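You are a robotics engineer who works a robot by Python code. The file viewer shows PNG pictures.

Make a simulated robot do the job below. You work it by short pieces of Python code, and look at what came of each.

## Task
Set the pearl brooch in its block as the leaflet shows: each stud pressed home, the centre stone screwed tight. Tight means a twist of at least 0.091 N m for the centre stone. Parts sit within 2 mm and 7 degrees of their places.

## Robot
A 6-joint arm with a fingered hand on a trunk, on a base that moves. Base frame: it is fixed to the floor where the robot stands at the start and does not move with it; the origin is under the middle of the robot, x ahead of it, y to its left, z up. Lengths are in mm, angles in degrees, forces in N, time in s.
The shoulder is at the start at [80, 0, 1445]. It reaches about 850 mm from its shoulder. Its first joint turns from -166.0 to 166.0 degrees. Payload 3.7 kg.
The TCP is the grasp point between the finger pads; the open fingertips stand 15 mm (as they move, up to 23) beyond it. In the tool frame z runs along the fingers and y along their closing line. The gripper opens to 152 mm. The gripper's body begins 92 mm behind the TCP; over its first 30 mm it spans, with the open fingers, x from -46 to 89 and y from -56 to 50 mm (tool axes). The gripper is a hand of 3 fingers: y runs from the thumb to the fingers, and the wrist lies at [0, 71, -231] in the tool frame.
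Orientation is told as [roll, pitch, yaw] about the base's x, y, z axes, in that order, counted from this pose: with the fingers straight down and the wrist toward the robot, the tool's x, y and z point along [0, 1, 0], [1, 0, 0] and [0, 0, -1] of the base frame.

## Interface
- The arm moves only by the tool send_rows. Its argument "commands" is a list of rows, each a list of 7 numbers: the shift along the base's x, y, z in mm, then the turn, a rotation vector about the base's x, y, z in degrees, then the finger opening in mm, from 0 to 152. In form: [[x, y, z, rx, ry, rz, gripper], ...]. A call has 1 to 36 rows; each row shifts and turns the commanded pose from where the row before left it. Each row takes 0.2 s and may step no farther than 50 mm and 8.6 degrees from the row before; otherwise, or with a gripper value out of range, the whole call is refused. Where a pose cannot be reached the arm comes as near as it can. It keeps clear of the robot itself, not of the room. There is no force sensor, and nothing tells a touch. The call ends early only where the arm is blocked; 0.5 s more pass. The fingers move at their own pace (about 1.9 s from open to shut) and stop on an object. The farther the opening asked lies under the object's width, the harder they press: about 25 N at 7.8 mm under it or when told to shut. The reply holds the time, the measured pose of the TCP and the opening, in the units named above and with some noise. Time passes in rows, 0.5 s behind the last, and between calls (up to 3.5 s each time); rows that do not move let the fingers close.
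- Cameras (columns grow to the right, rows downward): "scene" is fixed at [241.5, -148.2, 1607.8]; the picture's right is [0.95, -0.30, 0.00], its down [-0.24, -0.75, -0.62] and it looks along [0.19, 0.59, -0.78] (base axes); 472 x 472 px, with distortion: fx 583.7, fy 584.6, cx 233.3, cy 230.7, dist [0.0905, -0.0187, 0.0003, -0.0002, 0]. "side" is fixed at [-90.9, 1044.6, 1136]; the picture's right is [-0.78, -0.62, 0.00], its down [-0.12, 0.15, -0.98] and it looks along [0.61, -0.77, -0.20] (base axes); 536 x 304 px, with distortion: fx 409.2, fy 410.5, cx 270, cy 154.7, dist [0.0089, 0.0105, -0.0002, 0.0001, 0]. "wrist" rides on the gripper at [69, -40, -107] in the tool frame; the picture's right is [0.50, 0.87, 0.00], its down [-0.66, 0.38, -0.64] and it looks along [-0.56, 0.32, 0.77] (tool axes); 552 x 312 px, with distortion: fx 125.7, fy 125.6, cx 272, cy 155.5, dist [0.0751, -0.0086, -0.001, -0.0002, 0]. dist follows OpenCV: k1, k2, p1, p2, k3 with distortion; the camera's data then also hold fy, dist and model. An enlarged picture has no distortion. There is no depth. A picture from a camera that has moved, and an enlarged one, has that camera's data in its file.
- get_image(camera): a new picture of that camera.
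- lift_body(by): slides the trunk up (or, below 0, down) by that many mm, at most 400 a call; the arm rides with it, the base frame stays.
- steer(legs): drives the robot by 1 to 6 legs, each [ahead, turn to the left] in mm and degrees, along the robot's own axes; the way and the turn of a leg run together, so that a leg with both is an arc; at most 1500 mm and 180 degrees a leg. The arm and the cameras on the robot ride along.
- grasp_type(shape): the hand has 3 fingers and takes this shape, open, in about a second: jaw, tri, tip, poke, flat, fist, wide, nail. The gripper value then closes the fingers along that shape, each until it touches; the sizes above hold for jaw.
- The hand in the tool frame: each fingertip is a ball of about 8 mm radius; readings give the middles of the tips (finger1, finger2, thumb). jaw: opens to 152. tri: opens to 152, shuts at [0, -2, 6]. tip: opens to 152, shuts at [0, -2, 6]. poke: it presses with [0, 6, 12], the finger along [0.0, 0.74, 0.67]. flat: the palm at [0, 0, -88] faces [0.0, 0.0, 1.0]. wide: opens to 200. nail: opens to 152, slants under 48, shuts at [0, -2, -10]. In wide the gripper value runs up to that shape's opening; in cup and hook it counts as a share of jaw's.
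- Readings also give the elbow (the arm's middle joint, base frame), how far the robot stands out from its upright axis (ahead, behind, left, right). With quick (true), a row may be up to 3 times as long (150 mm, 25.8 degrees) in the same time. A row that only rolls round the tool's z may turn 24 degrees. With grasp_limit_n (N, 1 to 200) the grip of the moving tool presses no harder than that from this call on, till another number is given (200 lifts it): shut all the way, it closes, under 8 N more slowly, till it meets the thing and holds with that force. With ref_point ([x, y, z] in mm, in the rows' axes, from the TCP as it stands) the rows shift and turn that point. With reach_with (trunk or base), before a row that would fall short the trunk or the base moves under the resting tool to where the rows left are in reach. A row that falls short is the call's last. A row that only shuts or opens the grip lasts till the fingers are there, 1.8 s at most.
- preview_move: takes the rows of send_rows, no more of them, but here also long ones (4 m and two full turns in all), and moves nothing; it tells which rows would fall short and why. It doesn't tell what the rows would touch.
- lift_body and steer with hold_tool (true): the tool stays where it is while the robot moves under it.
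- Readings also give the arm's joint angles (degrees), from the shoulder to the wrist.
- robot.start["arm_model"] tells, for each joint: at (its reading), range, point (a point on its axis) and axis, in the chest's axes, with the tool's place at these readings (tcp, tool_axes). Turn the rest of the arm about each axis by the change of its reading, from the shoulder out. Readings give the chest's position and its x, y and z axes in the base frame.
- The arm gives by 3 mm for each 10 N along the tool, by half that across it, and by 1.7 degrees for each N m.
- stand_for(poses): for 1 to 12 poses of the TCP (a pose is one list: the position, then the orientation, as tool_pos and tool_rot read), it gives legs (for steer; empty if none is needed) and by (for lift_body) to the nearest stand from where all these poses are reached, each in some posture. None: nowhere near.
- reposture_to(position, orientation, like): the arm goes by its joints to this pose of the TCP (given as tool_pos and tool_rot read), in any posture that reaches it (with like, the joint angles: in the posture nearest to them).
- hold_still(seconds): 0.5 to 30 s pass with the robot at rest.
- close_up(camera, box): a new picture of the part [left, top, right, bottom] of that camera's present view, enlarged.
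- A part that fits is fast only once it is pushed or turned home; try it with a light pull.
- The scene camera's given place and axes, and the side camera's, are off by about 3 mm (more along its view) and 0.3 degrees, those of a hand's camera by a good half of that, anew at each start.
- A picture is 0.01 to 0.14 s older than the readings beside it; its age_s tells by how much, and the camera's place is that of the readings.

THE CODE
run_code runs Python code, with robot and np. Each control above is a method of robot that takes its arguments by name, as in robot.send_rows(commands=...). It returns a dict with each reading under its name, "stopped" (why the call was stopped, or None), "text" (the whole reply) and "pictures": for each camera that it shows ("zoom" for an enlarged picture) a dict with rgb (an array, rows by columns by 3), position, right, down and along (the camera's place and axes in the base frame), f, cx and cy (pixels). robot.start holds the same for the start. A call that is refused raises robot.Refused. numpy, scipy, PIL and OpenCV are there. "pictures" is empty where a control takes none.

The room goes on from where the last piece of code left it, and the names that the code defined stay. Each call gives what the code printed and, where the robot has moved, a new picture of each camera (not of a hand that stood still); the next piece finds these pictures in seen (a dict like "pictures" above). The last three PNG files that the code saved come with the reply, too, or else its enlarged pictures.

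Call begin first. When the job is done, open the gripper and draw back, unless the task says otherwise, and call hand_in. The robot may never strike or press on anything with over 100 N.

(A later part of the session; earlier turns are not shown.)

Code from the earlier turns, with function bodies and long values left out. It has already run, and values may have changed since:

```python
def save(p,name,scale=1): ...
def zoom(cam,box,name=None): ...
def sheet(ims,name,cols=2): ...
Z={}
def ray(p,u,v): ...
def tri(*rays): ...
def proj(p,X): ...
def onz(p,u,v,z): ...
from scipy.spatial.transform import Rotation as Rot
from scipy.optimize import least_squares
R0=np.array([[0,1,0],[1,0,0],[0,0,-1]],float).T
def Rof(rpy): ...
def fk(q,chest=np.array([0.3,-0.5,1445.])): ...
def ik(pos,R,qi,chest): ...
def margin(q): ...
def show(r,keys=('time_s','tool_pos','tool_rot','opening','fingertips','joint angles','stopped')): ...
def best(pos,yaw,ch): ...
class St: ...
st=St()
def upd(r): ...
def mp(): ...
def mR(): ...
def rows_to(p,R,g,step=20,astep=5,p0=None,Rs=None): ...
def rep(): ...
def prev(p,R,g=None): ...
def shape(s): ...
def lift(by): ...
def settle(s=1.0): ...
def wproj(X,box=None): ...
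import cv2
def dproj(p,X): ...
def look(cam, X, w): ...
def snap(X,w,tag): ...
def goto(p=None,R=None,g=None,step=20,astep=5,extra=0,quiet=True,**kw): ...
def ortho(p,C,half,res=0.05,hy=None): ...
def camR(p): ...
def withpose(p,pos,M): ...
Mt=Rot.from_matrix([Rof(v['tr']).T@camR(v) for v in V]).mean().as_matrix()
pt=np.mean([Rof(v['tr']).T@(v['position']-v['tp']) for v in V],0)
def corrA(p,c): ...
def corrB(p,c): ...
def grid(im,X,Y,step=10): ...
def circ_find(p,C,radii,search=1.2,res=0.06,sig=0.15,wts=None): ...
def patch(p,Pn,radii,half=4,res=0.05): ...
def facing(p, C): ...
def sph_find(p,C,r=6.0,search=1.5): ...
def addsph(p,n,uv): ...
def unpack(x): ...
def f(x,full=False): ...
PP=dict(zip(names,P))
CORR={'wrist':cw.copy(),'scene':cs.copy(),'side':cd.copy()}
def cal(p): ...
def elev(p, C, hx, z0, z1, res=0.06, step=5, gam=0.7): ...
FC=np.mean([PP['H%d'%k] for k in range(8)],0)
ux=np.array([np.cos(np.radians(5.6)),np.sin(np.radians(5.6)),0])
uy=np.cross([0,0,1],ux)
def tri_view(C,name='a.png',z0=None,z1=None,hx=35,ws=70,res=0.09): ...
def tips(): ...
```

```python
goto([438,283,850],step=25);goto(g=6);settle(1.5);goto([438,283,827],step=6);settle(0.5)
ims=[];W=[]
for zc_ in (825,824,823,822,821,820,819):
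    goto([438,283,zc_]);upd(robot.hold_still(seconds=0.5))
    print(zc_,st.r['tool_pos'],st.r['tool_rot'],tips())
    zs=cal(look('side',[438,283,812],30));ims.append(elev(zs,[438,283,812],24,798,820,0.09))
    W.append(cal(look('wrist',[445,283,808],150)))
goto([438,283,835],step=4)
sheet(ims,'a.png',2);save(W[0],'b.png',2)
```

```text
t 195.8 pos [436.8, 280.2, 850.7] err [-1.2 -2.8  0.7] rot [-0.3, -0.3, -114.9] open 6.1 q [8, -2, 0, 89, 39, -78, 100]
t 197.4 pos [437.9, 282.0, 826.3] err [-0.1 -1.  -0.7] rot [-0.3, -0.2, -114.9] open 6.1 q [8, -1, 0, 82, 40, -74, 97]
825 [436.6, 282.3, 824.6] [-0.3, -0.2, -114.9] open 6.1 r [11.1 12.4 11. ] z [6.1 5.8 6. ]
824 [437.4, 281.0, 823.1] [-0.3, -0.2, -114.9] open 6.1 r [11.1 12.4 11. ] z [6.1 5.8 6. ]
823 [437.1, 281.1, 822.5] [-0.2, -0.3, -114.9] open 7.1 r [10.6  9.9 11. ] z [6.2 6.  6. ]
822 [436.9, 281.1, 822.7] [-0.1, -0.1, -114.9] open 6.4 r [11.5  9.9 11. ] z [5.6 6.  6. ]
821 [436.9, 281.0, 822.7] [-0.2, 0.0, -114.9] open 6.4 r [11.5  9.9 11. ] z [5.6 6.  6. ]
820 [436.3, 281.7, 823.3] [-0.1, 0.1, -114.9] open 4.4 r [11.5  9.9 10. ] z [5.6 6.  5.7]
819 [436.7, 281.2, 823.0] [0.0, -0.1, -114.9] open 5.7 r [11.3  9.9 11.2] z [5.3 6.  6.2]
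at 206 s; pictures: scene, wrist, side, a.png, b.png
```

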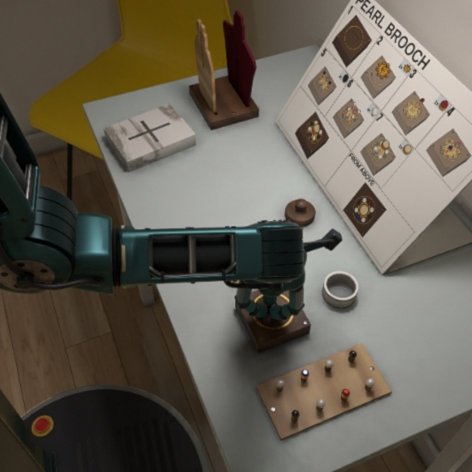

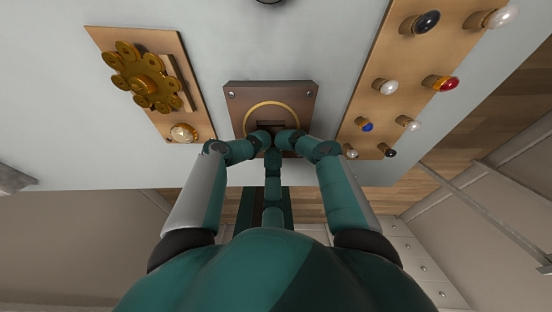

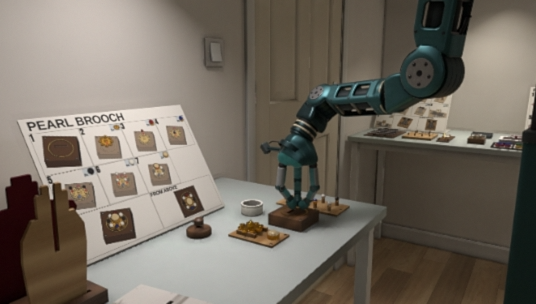

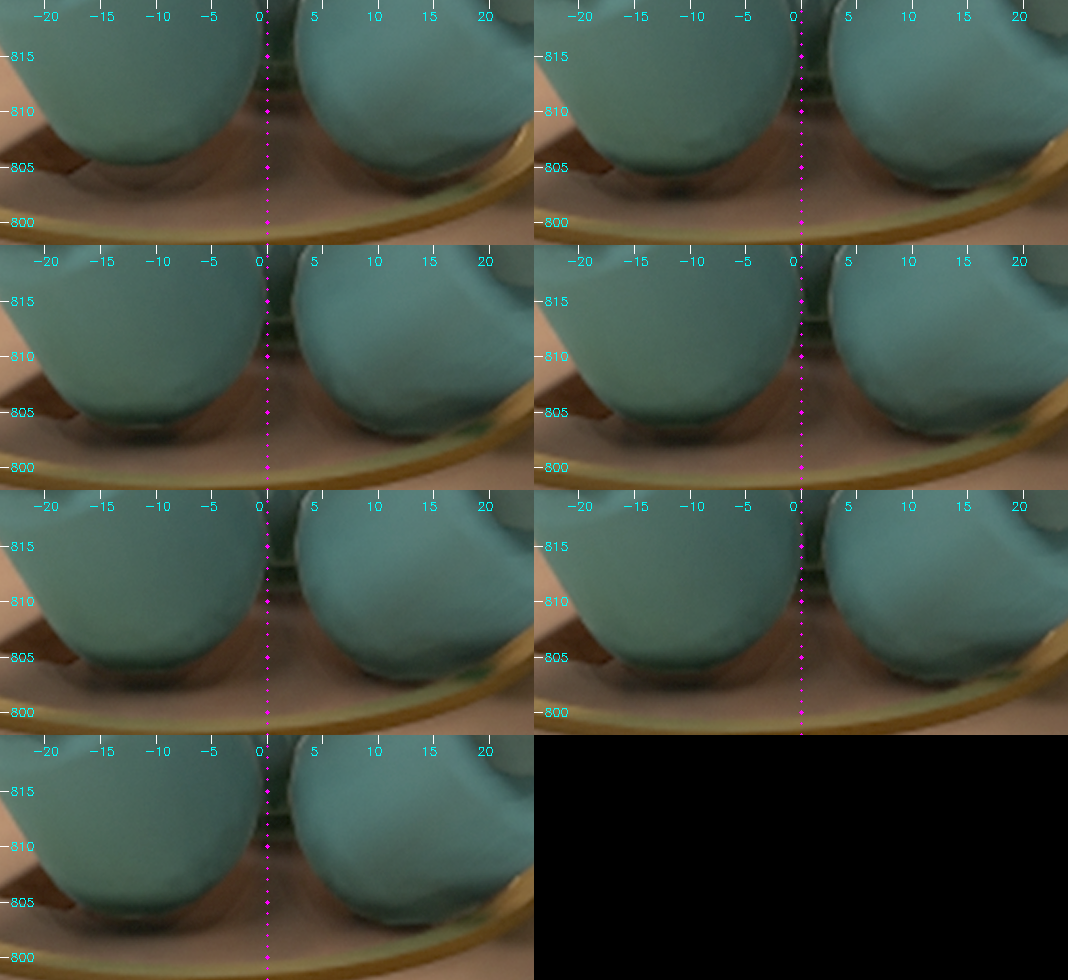

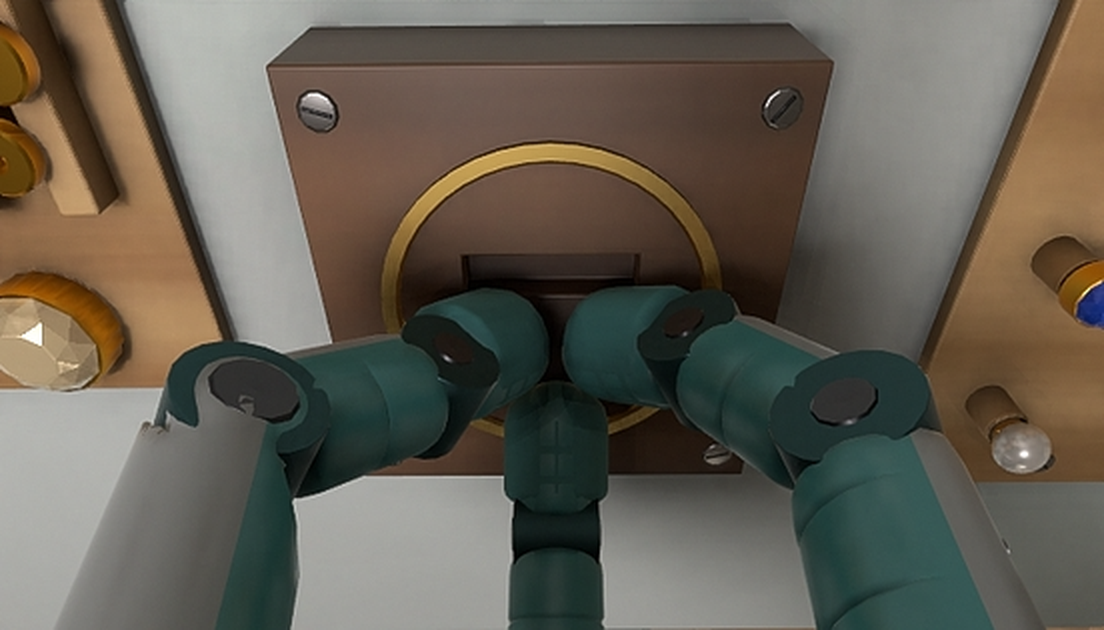

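```python
RH=22.55
def holes(C,th): return np.array([[C[0]+RH*np.cos(np.radians(th+45*k)),C[1]+RH*np.sin(np.radians(th+45*k)),C[2]] for k in range(8)])
def find_frame(p,C,th,ks=range(8),search=1.6,show=None):
    H=holes(C,th);ks=list(ks);F=[];ims=[]
    for k in ks:
        Pn,s_,_=circ_find(p,H[k],[2.2],search);F.append(Pn);ims.append(patch(p,Pn,[2.2],3.4))
    F=np.array(F)
    s=least_squares(lambda x:(holes([x[0],x[1],C[2]],x[2])[ks]-F)[:,:2].ravel(),[C[0],C[1],th],loss='soft_l1',f_scale=0.1)
    if show: sheet(ims,show,8)
    return np.array([s.x[0],s.x[1],C[2]]),s.x[2],np.linalg.norm(s.fun.reshape(-1,2),axis=1).round(2)
goto([440,283,860])
zc=cal(look('scene',[476.5,404.3,800.6],50))
FC2,th2,e=find_frame(zc,[476.6,404.3,800.6],5.5,show='a.png');print(FC2,th2,e)
print(find_frame(cal(Z['frame']),FC,5.5))
```

```text
[477.09 404.25 800.6 ] 6.9358298975638455 [0.38 2.08 2.17 0.86 2.43 0.49 0.94 0.99]
(array([474.07, 401.67, 800.57]), np.float64(5.484663182403568), array([0.05, 0.11, 0.13, 0.1 , 0.07, 0.07, 0.11, 0.09]))
at 206 s; pictures: scene, wrist, side, a.png
```

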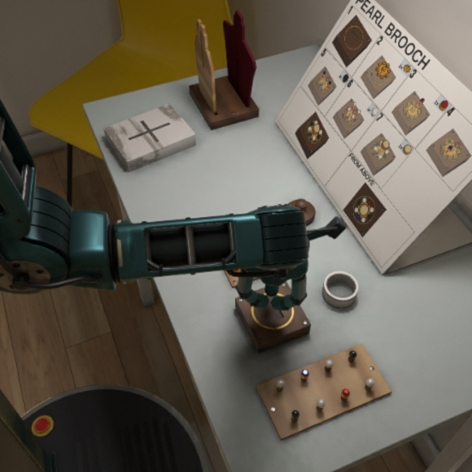

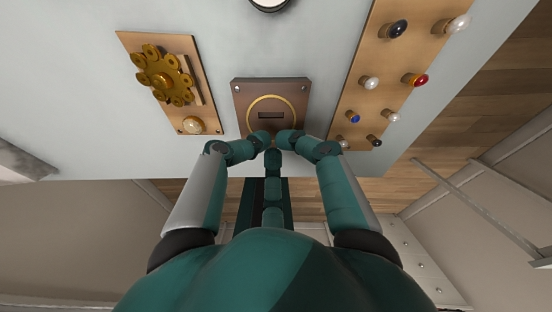

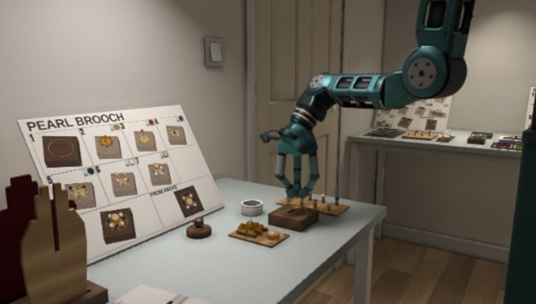

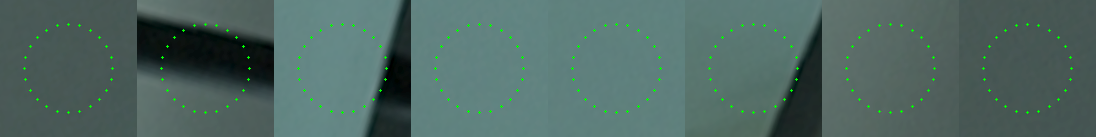

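```python
goto([477,404,845],g=60);settle(0.5)
zc=cal(look('scene',[476.5,404.3,800.6],50))
FC2,th2,e=find_frame(zc,[476.6,404.3,800.6],5.5,show='a.png');print(FC2,th2,e)
# nominal camera -> tool
def tool_from_cam(pos,M):
    cwv=CORR['wrist'];M0=M@Rot.from_rotvec(np.radians(cwv[3:])).as_matrix().T;p0=pos-M0@cwv[:3]
    R=M0@Mt.T;return p0-R@pt,R
def rpy_of(R): return Rot.from_matrix(R@R0.T).as_euler('xyz',degrees=True)
def wz(X,w=69):
    return cal(look('wrist',X,w))
def locate(marks,show=None,verbose=True,search=1.8):
    # marks: list of (point, radius, kind); returns tool pose and the correction for wrist pictures
    base=robot.get_image(camera='wrist')['pictures']['wrist'];pics=[];O=[];ims=[]
    for X,r,kind in marks:
        u,v=dproj(base,X)
        if not(8<u<544 and 6<v<306): continue
        p=None
        for q in pics:
            a,b=proj(q,X)
            if 40<a<512 and 40<b<275: p=q
        if p is None: p=wz(X);pics.append(p)
        if kind=='c': Pn,s_,_=circ_find(p,np.array(X),[r],search,res=0.08);im=patch(p,Pn,[r],r+1.5,(r+1.5)/60)
        else: Pn,s_,im=sph_find(p,X,r,search)
        O.append((p,np.array(X),proj(p,Pn)));ims.append(im)
    def f(c):
        res=[]
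        for p,X,uv in O:
            o,d=ray(corrA(p,c),*uv);res.append(np.cross(X-o,d)/0.12)
        return np.r_[np.concatenate(res),c[:3]/0.8,c[3:]/0.12]
    s=least_squares(f,np.zeros(6),loss='cauchy',f_scale=2);c=s.x
    e=np.linalg.norm(s.fun[:-6].reshape(-1,3),axis=1)*0.12
    q=corrA(O[0][0],c);tp,R=tool_from_cam(q['position'],camR(q))
    if show: sheet(ims,show,8)
    if verbose: print('loc',tp,'rpy',rpy_of(R),'-cmd',tp-st.p,'-read',tp-mp(),'res',e.round(2))
    st.c=c;st.tp=tp;st.tR=R
    return tp,R,c
SCR=[(PP[k]-[0,0,0.2],3.2,'c') for k in 'ABCDEF']
HF=[(h,2.2,'c') for h in holes(FC2,th2)]
locate(SCR+HF,'b.png')
```

```text
t 208.9 pos [475.6, 403.0, 843.8] err [-1.4 -1.  -1.2] rot [-0.3, -0.3, -115.0] open 59.7 q [-15, 5, 0, 79, 35, -62, 118]
[477.13 403.72 800.6 ] 6.2167101853560185 [0.01 0.09 0.16 0.14 0.07 0.38 0.12 0.04]
loc [474.99 402.68 843.8 ] rpy [  -0.33   -0.23 -115.07] -cmd [-2.01 -1.32 -1.2 ] -read [-0.61 -0.32 -0.  ] res [0.16 0.61 0.14 1.92 0.18 0.35 0.05 0.08 0.13 0.26 0.26 0.14 0.2  0.14]
at 209 s; pictures: scene, wrist, side, a.png, b.png
```

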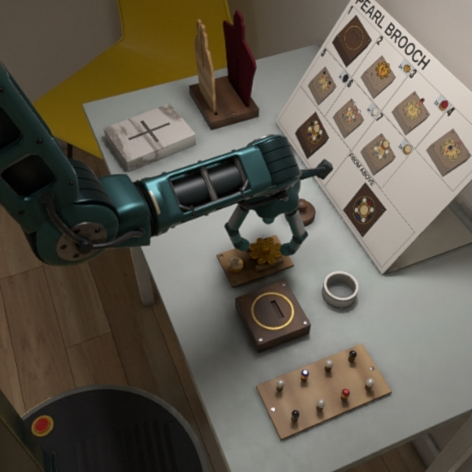

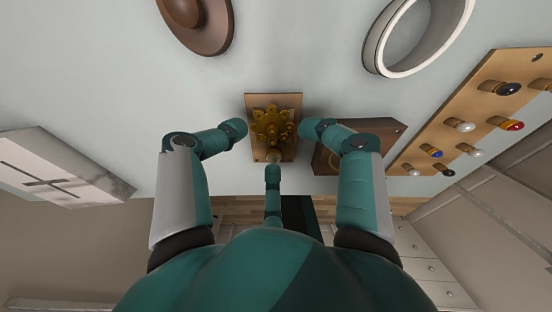

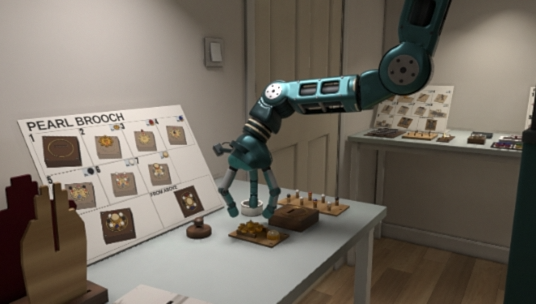

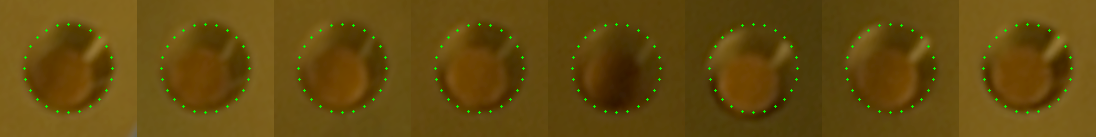

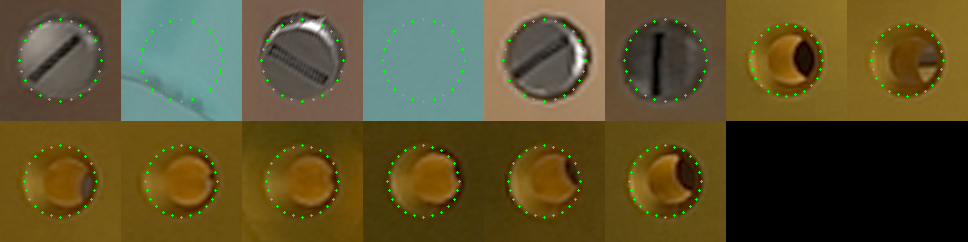

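```python
def teal(im):
    h=im.shape[0];c=im[h//6:-h//6,h//6:-h//6].astype(int)
    return np.mean((c[...,1]>c[...,0]+12)&(c[...,2]>c[...,0]+6))
def locate(marks,show=None,verbose=True,search=1.8):
    base=robot.get_image(camera='wrist')['pictures']['wrist'];pics=[];O=[];ims=[]
    for X,r,kind in marks:
        u,v=dproj(base,X)
        if not(8<u<544 and 6<v<230): continue
        p=None
        for q in pics:
            a,b=proj(q,X)
            if 40<a<512 and 40<b<275: p=q
        if p is None: p=wz(X);pics.append(p)
        if kind=='c':
            if teal(patch(p,X,[],r+1.5,0.2))>0.25: continue
            Pn,s_,_=circ_find(p,np.array(X),[r],search,res=0.08);im=patch(p,Pn,[r],r+1.5,(r+1.5)/60)
        else:
            Pn,s_,im=sph_find(p,X,r,search)
            if teal(im)>0.25: continue
        O.append((p,np.array(X),proj(p,Pn)));ims.append(im)
    def f(c):
        res=[]
        for p,X,uv in O:
            o,d=ray(corrA(p,c),*uv);res.append(np.cross(X-o,d)/0.12)
        return np.r_[np.concatenate(res),c[:3]/0.8,c[3:]/0.12]
    s=least_squares(f,np.zeros(6),loss='soft_l1',f_scale=1.5)
    s=least_squares(f,s.x,loss='cauchy',f_scale=2);c=s.x
    e=np.linalg.norm(s.fun[:-6].reshape(-1,3),axis=1)*0.12
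    q=corrA(O[0][0],c);tp,R=tool_from_cam(q['position'],camR(q))
    if show: sheet(ims,show,8)
    if verbose: print('loc',tp,'rpy',rpy_of(R),'-cmd',tp-st.p,'-read',tp-mp(),'res',e.round(2))
    st.c=c;st.tp=tp;st.tR=R
    return tp,R,c
goto(g=21);upd(robot.hold_still(seconds=1.5))
goto([479.1,405,823],step=6);settle(0.5)
tp,R,c=locate(SCR+HF)
goto(st.p+np.array([FC2[0],FC2[1],817.2])-tp,step=3);settle(0.5)
tp,R,c=locate(SCR+HF);print(tips())
tri_view([FC2[0],FC2[1],808],'a.png')
goto(g=0,grasp_limit_n=4);print(tips());settle(1);print(tips())
tp,R,c=locate(SCR)
zs,zc,zw=tri_view([FC2[0],FC2[1],808],'b.png')
```

```text
t 213.8 pos [477.9, 404.2, 823.0] err [-1.2 -0.8  0. ] rot [-0.3, -0.3, -115.0] open 21.8 q [-15, 7, 0, 72, 37, -58, 114]
loc [477.74 404.13 822.88] rpy [  -0.24   -0.23 -115.08] -cmd [-1.36 -0.87 -0.12] -read [-0.16 -0.07 -0.12] res [0.25 0.25 0.2  0.11 0.36 0.17 0.14 0.08 0.08 0.13]
t 215.1 pos [477.4, 402.5, 817.5] err [-1.09 -2.09  0.18] rot [-0.3, -0.4, -115.0] open 21.8 q [-15, 7, 0, 70, 37, -56, 113]
loc [477.4  403.8  817.39] rpy [  -0.37   -0.33 -115.11] -cmd [-1.09 -0.78  0.07] -read [-0.    1.3  -0.11] res [0.18 0.14 0.15 0.29 0.08 0.11 0.11]
open 21.8 r [18.6 17.7 19.5] z [6.  5.4 5.6]
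open 10.0 r [13.5 13.3 12.6] z [6.3 6.3 6.2]
t 217.2 pos [477.3, 402.6, 817.8] err [-1.19 -1.99  0.48] rot [-0.3, -0.3, -115.0] open 9.2 q [-15, 7, 0, 70, 37, -57, 113]
open 9.2 r [13.4 12.7 12.6] z [5.4 7.3 6.2]
loc [477.19 403.95 817.61] rpy [  -0.36   -0.37 -115.07] -cmd [-1.3  -0.64  0.29] -read [-0.11  1.35 -0.19] res [0.13 0.14 0.14 0.31]
at 217 s; pictures: scene, wrist, side, a.png, b.png
```

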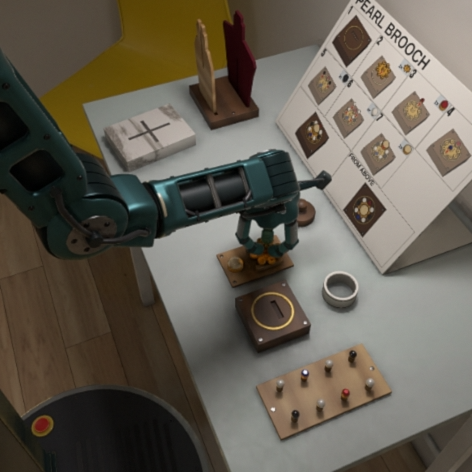

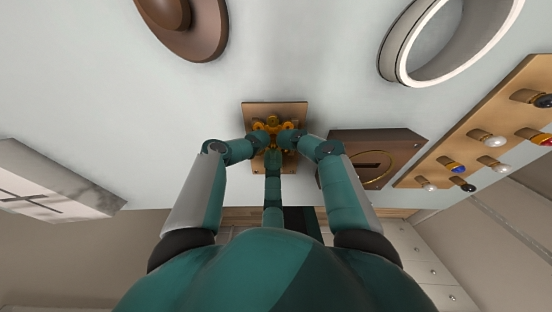

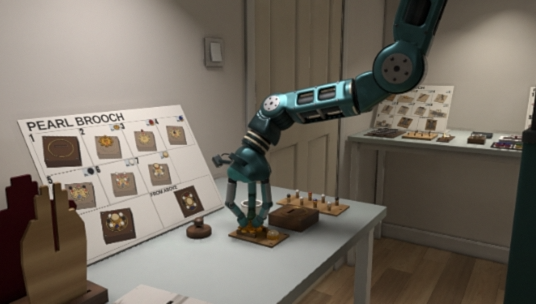

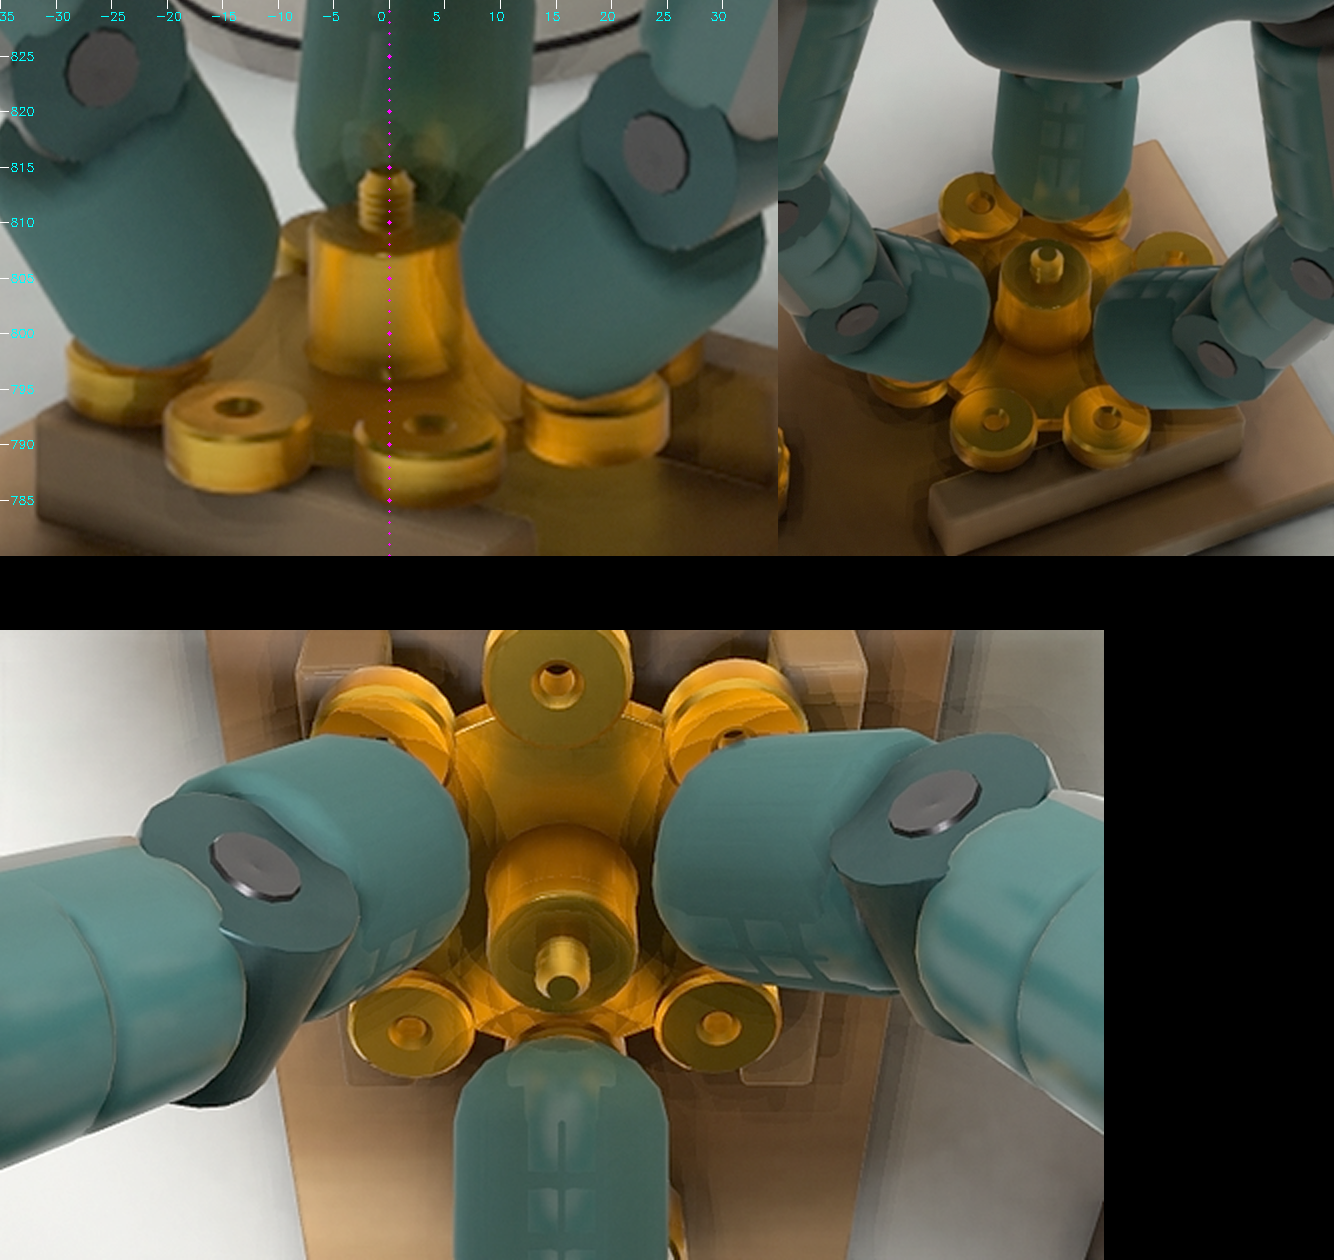

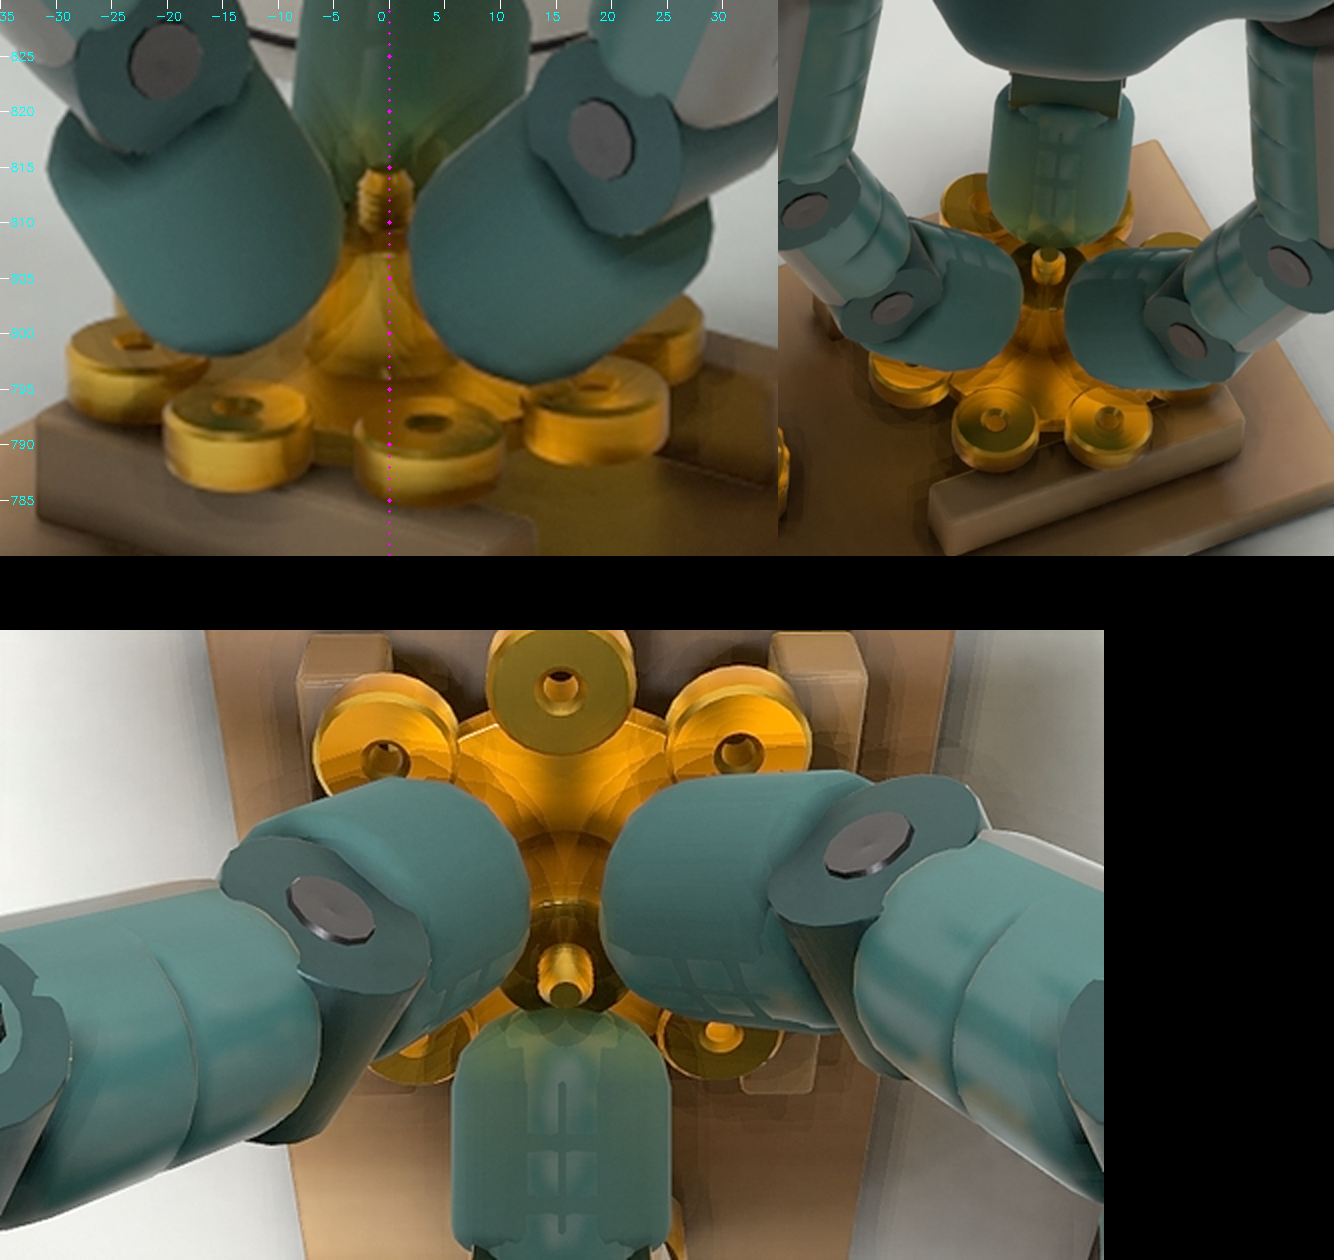

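```python
def sideview(C,hx=35,z0=None,z1=None,res=0.08):
    z0=C[2]-22 if z0 is None else z0;z1=C[2]+12 if z1 is None else z1
    return elev(cal(look('side',C,int(max(30,hx*1.1)))),C,hx,z0,z1,res)
Cf=[FC2[0],FC2[1],800]
ims=[sideview(Cf)]
goto(st.p+[0,0,3],step=1);print(tips());ims.append(sideview(Cf))
upd(robot.hold_still(seconds=5));print(tips());ims.append(sideview(Cf))
sheet(ims,'a.png',1)
```

```text
open 7.6 r [10.3  9.7 10.1] z [4.6 5.4 4.9]
open 7.5 r [9.4 8.3 8.8] z [5.6 4.9 4.9]
at 223 s; pictures: scene, wrist, side, a.png
```

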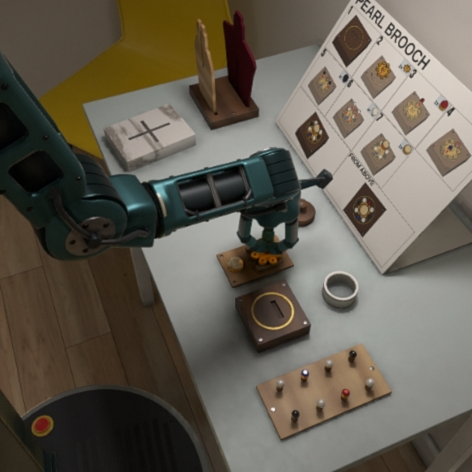

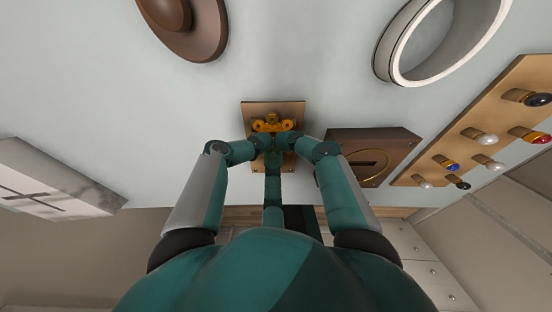

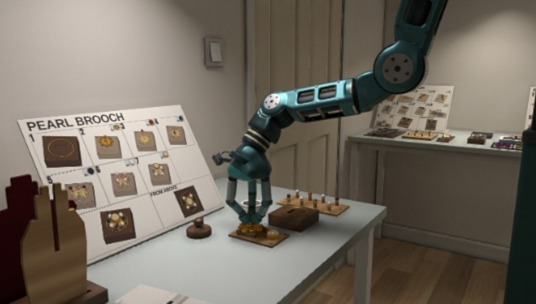

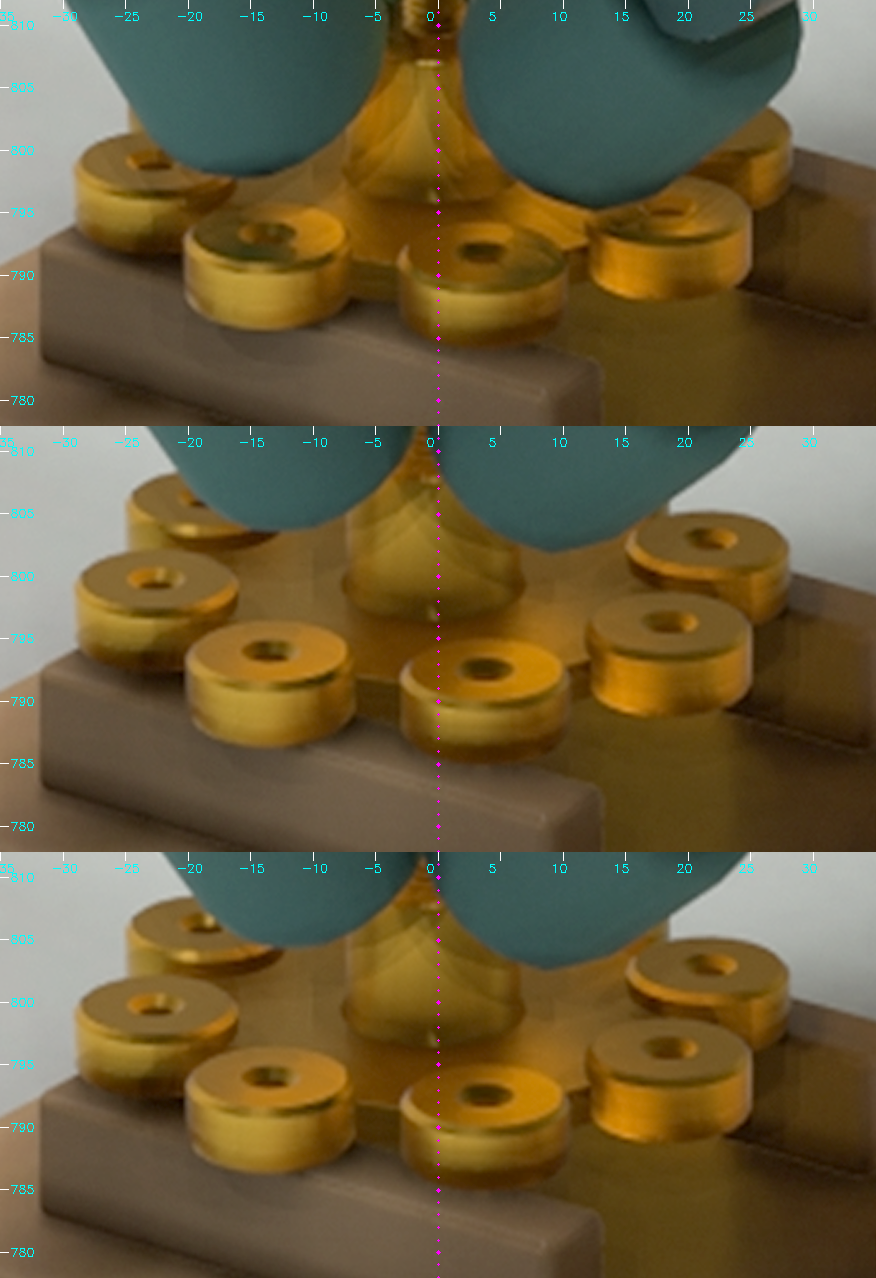

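```python
ims=[]
goto(st.p+[0,0,3],step=1);print(tips());ims.append(sideview(Cf,z0=780,z1=822))
upd(robot.hold_still(seconds=8));print(tips());ims.append(sideview(Cf,z0=780,z1=822))
sheet(ims,'a.png',1)
```

```text
open 7.6 r [9.7 8.3 8.8] z [4.  4.2 4.9]
open 7.6 r [9.7 8.3 8.8] z [4.  4.2 4.9]
at 232 s; pictures: scene, wrist, side, a.png
```

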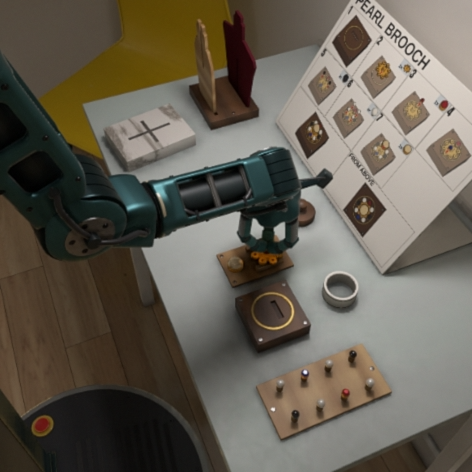

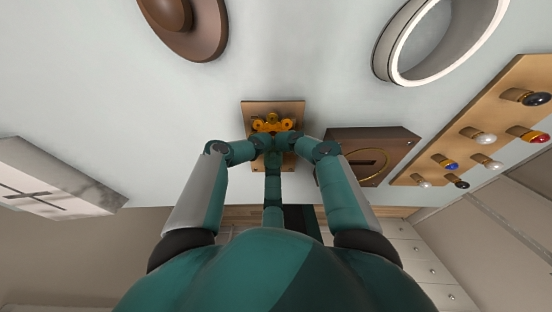

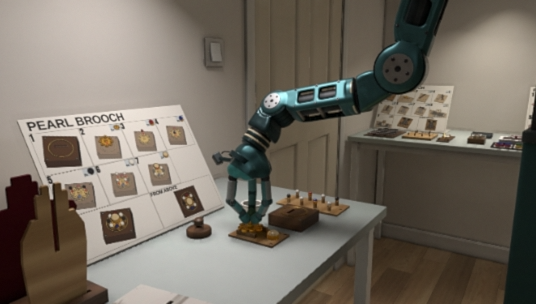

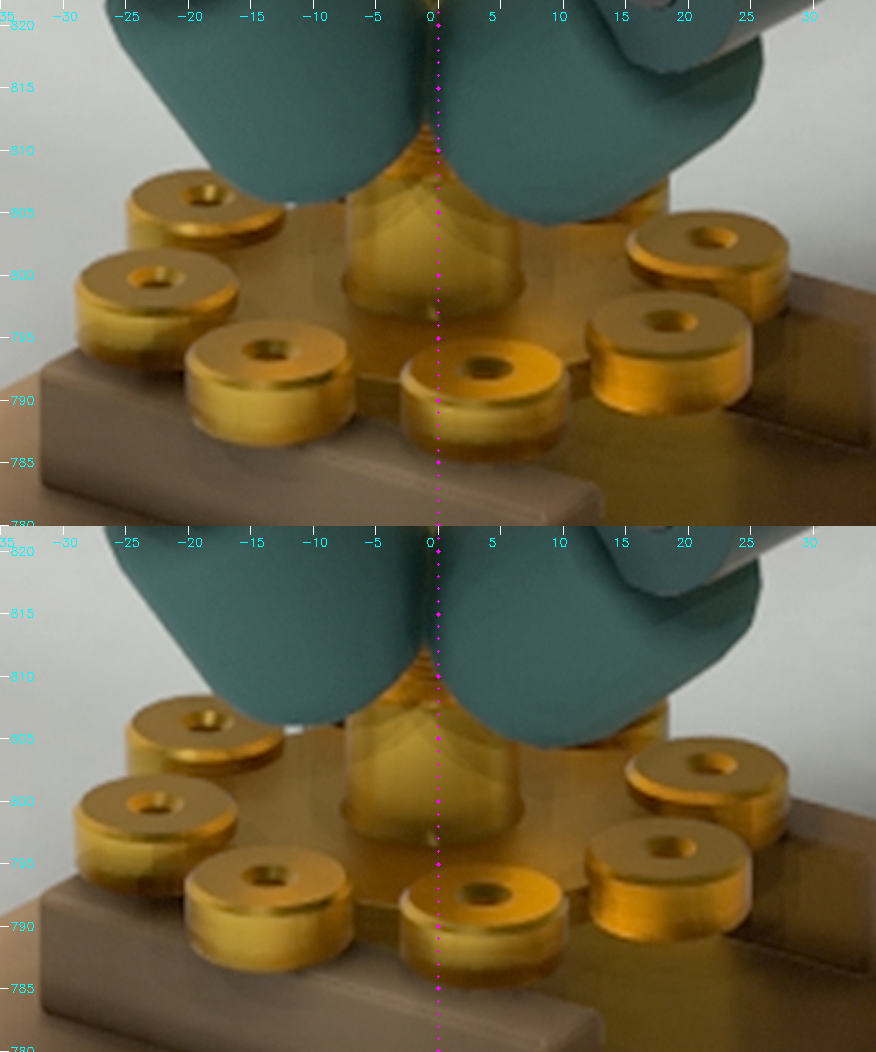

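```python
goto(st.p+[0,0,4],g=30,step=2);goto([477,404,848],g=70);upd(robot.hold_still(seconds=1))
zc=cal(look('scene',[476.5,404.3,800.6],50))
FC2,th2,e=find_frame(zc,FC2+[0.6,-0.8,0],th2);print(FC2,th2,e)
HF=[(h,2.2,'c') for h in holes(FC2,th2)]
tp,R,c=locate(SCR+HF)
zw=corrA(wz([474,401.7,795],90),c)
ims=[]
for p in (cal(Z['frame']),zw):
    im,X,Y=ortho(p,[474,401.7,795],36,0.1);im=(255*(im/255.)**0.6).astype(np.uint8)
    for lx in(-25,25):
        for ly in(-26,-19,19,26):
            P_=FC+lx*ux+ly*uy;cv2.circle(im,(int((P_[0]-X[0,0])/0.1),int((Y[0,0]-P_[1])/0.1)),2,(0,255,0),-1)
    ims.append(grid(im,X,Y))
sheet(ims,'a.png',2)
```

```text
[478.58 402.31 800.6 ] 6.743834697061907 [0.01 0.12 0.08 0.16 0.06 0.34 0.09 0.01]
loc [474.17 402.18 847.56] rpy [  -0.33   -0.13 -115.02] -cmd [-2.83 -1.82 -0.44] -read [ 1.77  0.28 -0.84] res [0.29 0.13 0.25 0.3  0.01 0.03 0.09 0.21 0.06 0.13 0.13 0.07]
at 235 s; pictures: scene, wrist, side, a.png
```

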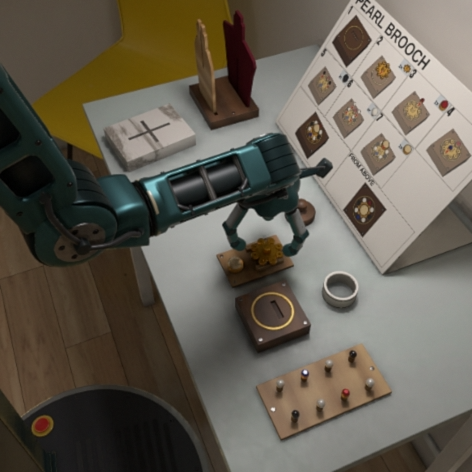

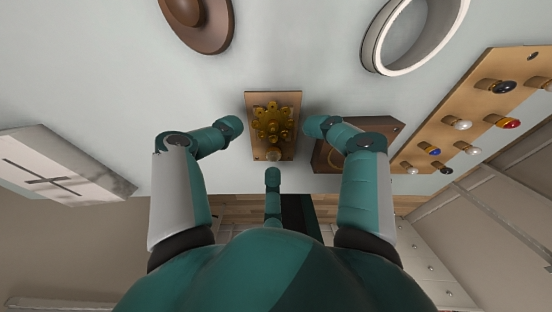

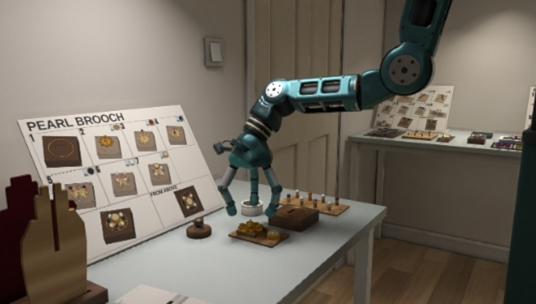

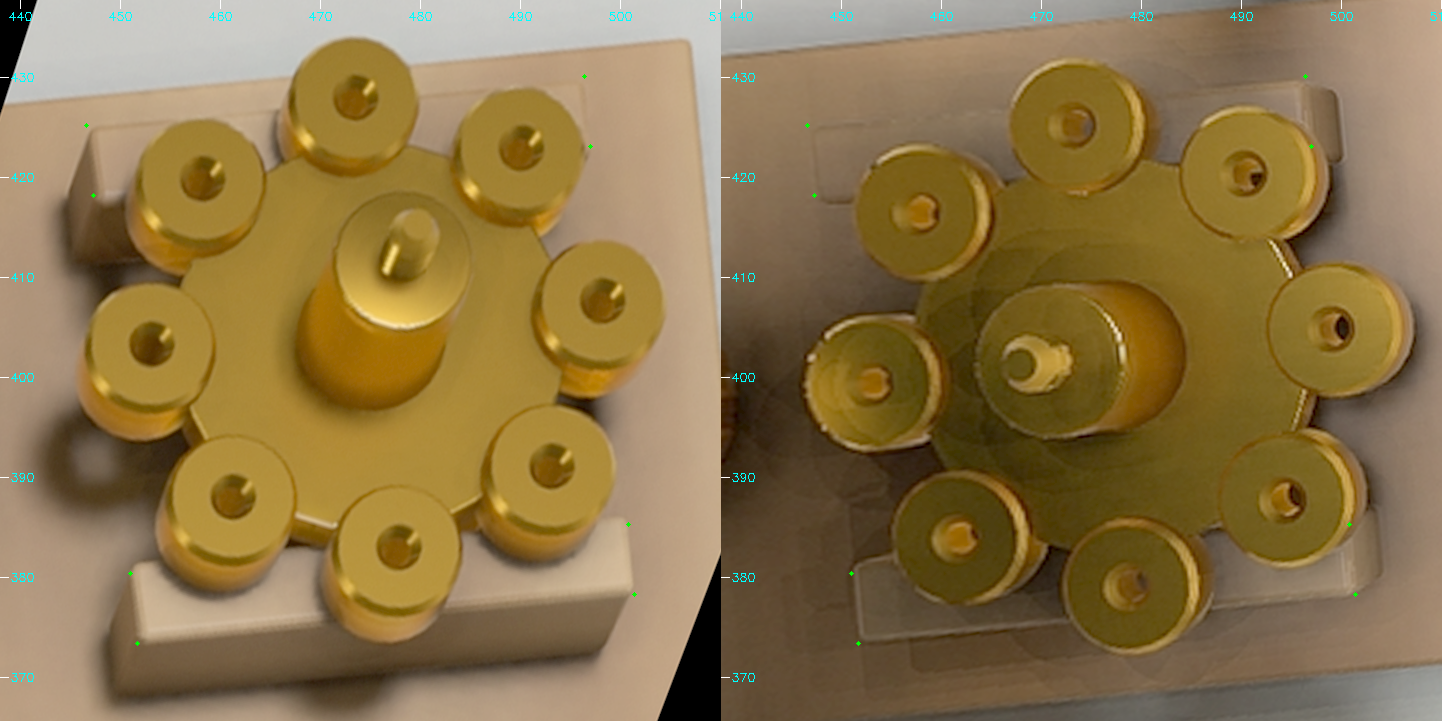

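```python
# fingertip surface points: radial (0 = innermost, outward +), lateral, up (0 = innermost)
def finger_pts(beta=32,n=20):
    P=[];b=np.radians(beta);ax=np.array([-np.sin(b),0,-np.cos(b)]);tt=np.array([-np.cos(b),0,np.sin(b)]);ww=np.array([0,1,0])
    for ph in np.linspace(0,np.pi/2,10):
        s_=np.cos(ph)**0.85 if ph<1.57 else 0;h=8.0*np.sin(ph)**0.95
        for t in np.linspace(0,2*np.pi,2*n,endpoint=False): P.append(ax*h+tt*10.2*s_*np.cos(t)+ww*9.1*s_*np.sin(t))
    for h in np.arange(1.5,19,1.5):
        for t in np.linspace(0,2*np.pi,2*n,endpoint=False): P.append(-ax*h+tt*10.2*np.cos(t)+ww*9.1*np.sin(t))
    P=np.array(P);i=np.argmin(P[:,0]);near=P[P[:,0]<P[i,0]+0.15]
    return P-[P[i,0],0,near[:,2].mean()]
FP=finger_pts();print(FP[np.argmin(FP[:,2])],FP.max(0))
def sd_box(P,c,h):
    d=np.abs(P-c)-h;return np.linalg.norm(np.maximum(d,0),axis=-1)+np.minimum(d.max(-1),0)
def sd_cyl(P,c,r,z0,z1):
    d=np.stack([np.linalg.norm(P[...,:2]-np.array(c[:2]),axis=-1)-r,np.abs(P[...,2]-(z0+z1)/2)-(z1-z0)/2],-1)
    return np.linalg.norm(np.maximum(d,0),axis=-1)+np.minimum(d.max(-1),0)
FP2=finger_pts(22)
def fing(ang,r,z,c,FP=FP2):
    a=np.radians(ang);e=np.array([np.cos(a),np.sin(a),0]);l=np.array([-e[1],e[0],0])
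    return np.array([c[0],c[1],z])+np.outer(FP[:,0]+r,e)+np.outer(FP[:,1],l)+np.outer(FP[:,2],[0,0,1])
def outer(ang,c,z,th=1.2):
    Hh=holes([c[0],c[1],0],th)
    for r in np.arange(31,20,-0.2):
        P=fing(ang,r,z,c)
        if min(sd_cyl(P,h,6.5,795,799.8).min() for h in Hh)<-0.6: break
    cl=min(sd_box(P,np.array([0,s_*21.75,790]),np.array([24.5,3.75,5.3])).min() for s_ in(1,-1))
    return round(r,1),round(float(cl),1)
for x0 in (4.5,0,10,14):
    print('x0',x0)
    for a in range(0,120,7):
        o=[outer(a+120*k,(x0,0.2),799.8) for k in range(3)]
        if min(q[1] for q in o)>-1.6: print(a,[(float(q[0]),q[1]) for q in o])
```

```text
[ 12.5    0.   -10.57] [28.04  9.1  19.08]
x0 4.5
0 [(28.2, 16.3), (25.8, -1.4), (26.4, -1.4)]
42 [(28.0, 0.2), (24.8, 0.2), (27.2, 2.0)]
49 [(28.0, -0.9), (26.8, 4.4), (25.2, -0.3)]
56 [(27.4, -1.0), (28.0, 8.8), (24.6, -1.5)]
63 [(25.6, -1.0), (28.2, 9.8), (26.6, -1.2)]
70 [(24.2, -0.8), (27.4, 5.4), (27.8, -0.9)]
77 [(26.4, 1.5), (26.0, 1.0), (28.2, -0.1)]
119 [(25.4, -1.4), (26.6, -1.4), (28.2, 16.1)]
x0 0
0 [(28.2, 13.4), (25.8, -1.4), (26.4, -1.4)]
28 [(25.2, -0.6), (27.0, -0.6), (28.0, 3.3)]
35 [(27.0, -1.4), (25.0, 0.1), (28.0, 3.2)]
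56 [(27.4, -1.4), (28.0, 11.3), (24.6, -1.5)]
84 [(27.8, 3.3), (23.8, -0.1), (27.6, -1.3)]
91 [(28.2, 3.9), (26.0, -1.0), (26.2, -0.6)]
119 [(25.4, -1.4), (26.6, -1.4), (28.2, 13.3)]
x0 10
0 [(28.2, 20.4), (25.8, -1.4), (26.4, -1.4)]
42 [(28.0, 4.9), (24.8, -0.8), (27.2, 2.0)]
49 [(28.0, 2.3), (26.8, 2.4), (25.2, -0.3)]
56 [(27.4, 0.3), (28.0, 6.9), (24.6, -0.9)]
63 [(25.6, -0.8), (28.2, 8.0), (26.6, 0.0)]
70 [(24.2, -0.8), (27.4, 3.5), (27.8, 1.8)]
77 [(26.4, 1.5), (26.0, -0.2), (28.2, 4.6)]
119 [(25.4, -1.4), (26.6, -1.4), (28.2, 20.2)]
x0 14
0 [(28.2, 23.5), (25.8, -1.4), (26.4, -1.4)]
42 [(28.0, 8.7), (24.8, -0.9), (27.2, 2.0)]
49 [(28.0, 5.9), (26.8, 2.2), (25.2, -0.0)]
56 [(27.4, 3.0), (28.0, 6.4), (24.6, -0.1)]
63 [(25.6, 0.3), (28.2, 7.5), (26.6, 2.0)]
70 [(24.2, -0.7), (27.4, 3.0), (27.8, 5.3)]
77 [(26.4, 1.5), (26.0, -0.6), (28.2, 8.4)]
119 [(25.4, -1.4), (26.6, -1.4), (28.2, 23.4)]
at 235 s; pictures: none, as the robot has not moved
```

```python
goto([479.5,403.5,835],[0,0,-130.5],g=59);upd(robot.hold_still(seconds=2))
G=np.array([FC2[0]+0.9,FC2[1]+1.1,806.1])
goto([G[0]+1.5,G[1]+1,820],step=5);settle(0.5)
tp,R,c=locate(SCR+HF)
goto(st.p+G+[0,0,5]-tp,step=3);settle(0.5)
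tp,R,c=locate(SCR+HF)
goto(st.p+G-tp,step=2);settle(0.5)
tp,R,c=locate(SCR+HF);print(tips(),G)
zs,zc,zw=tri_view([FC2[0],FC2[1],800],'a.png',hx=55,ws=100,res=0.12)
```

```text
t 240.1 pos [479.0, 401.6, 818.9] err [-1.98 -2.81 -1.1 ] rot [-0.4, 0.1, -130.5] open 57.8 q [-17, 5, 0, 74, 30, -48, 132]
loc [479.81 400.86 819.58] rpy [  -0.25    0.13 -130.58] -cmd [-1.17 -3.54 -0.42] -read [ 0.81 -0.74  0.68] res [0.35 0.23 0.27 0.09 0.12 0.21 0.13 0.14 0.14 0.18 0.11]
t 241.7 pos [478.8, 403.6, 808.6] err [-1.85 -3.35 -2.92] rot [-0.4, 0.1, -130.5] open 57.8 q [-17, 6, 0, 71, 30, -46, 131]
loc [479.47 403.61 810.21] rpy [  -0.29    0.1  -130.59] -cmd [-1.18 -3.34 -1.31] -read [0.67 0.01 1.61] res [0.39 0.2  0.3  0.04 0.18 0.22 0.12 0.08 0.2  0.14 0.06]
t 243.1 pos [479.7, 405.4, 807.3] err [-0.96 -1.35 -0.11] rot [-0.4, 0.1, -130.5] open 57.8 q [-17, 6, 0, 70, 31, -45, 130]
loc [479.86 404.22 807.25] rpy [  -0.33    0.04 -130.56] -cmd [-0.8  -2.53 -0.16] -read [ 0.16 -1.18 -0.05] res [0.22 0.22 0.32 0.11 0.15 0.24 0.11 0.05 0.16 0.15 0.09]
open 57.8 r [37.1 38.2 38.7] z [7.3 6.3 5.9] [479.48 403.41 806.1 ]
at 243 s; pictures: scene, wrist, side, a.png
```

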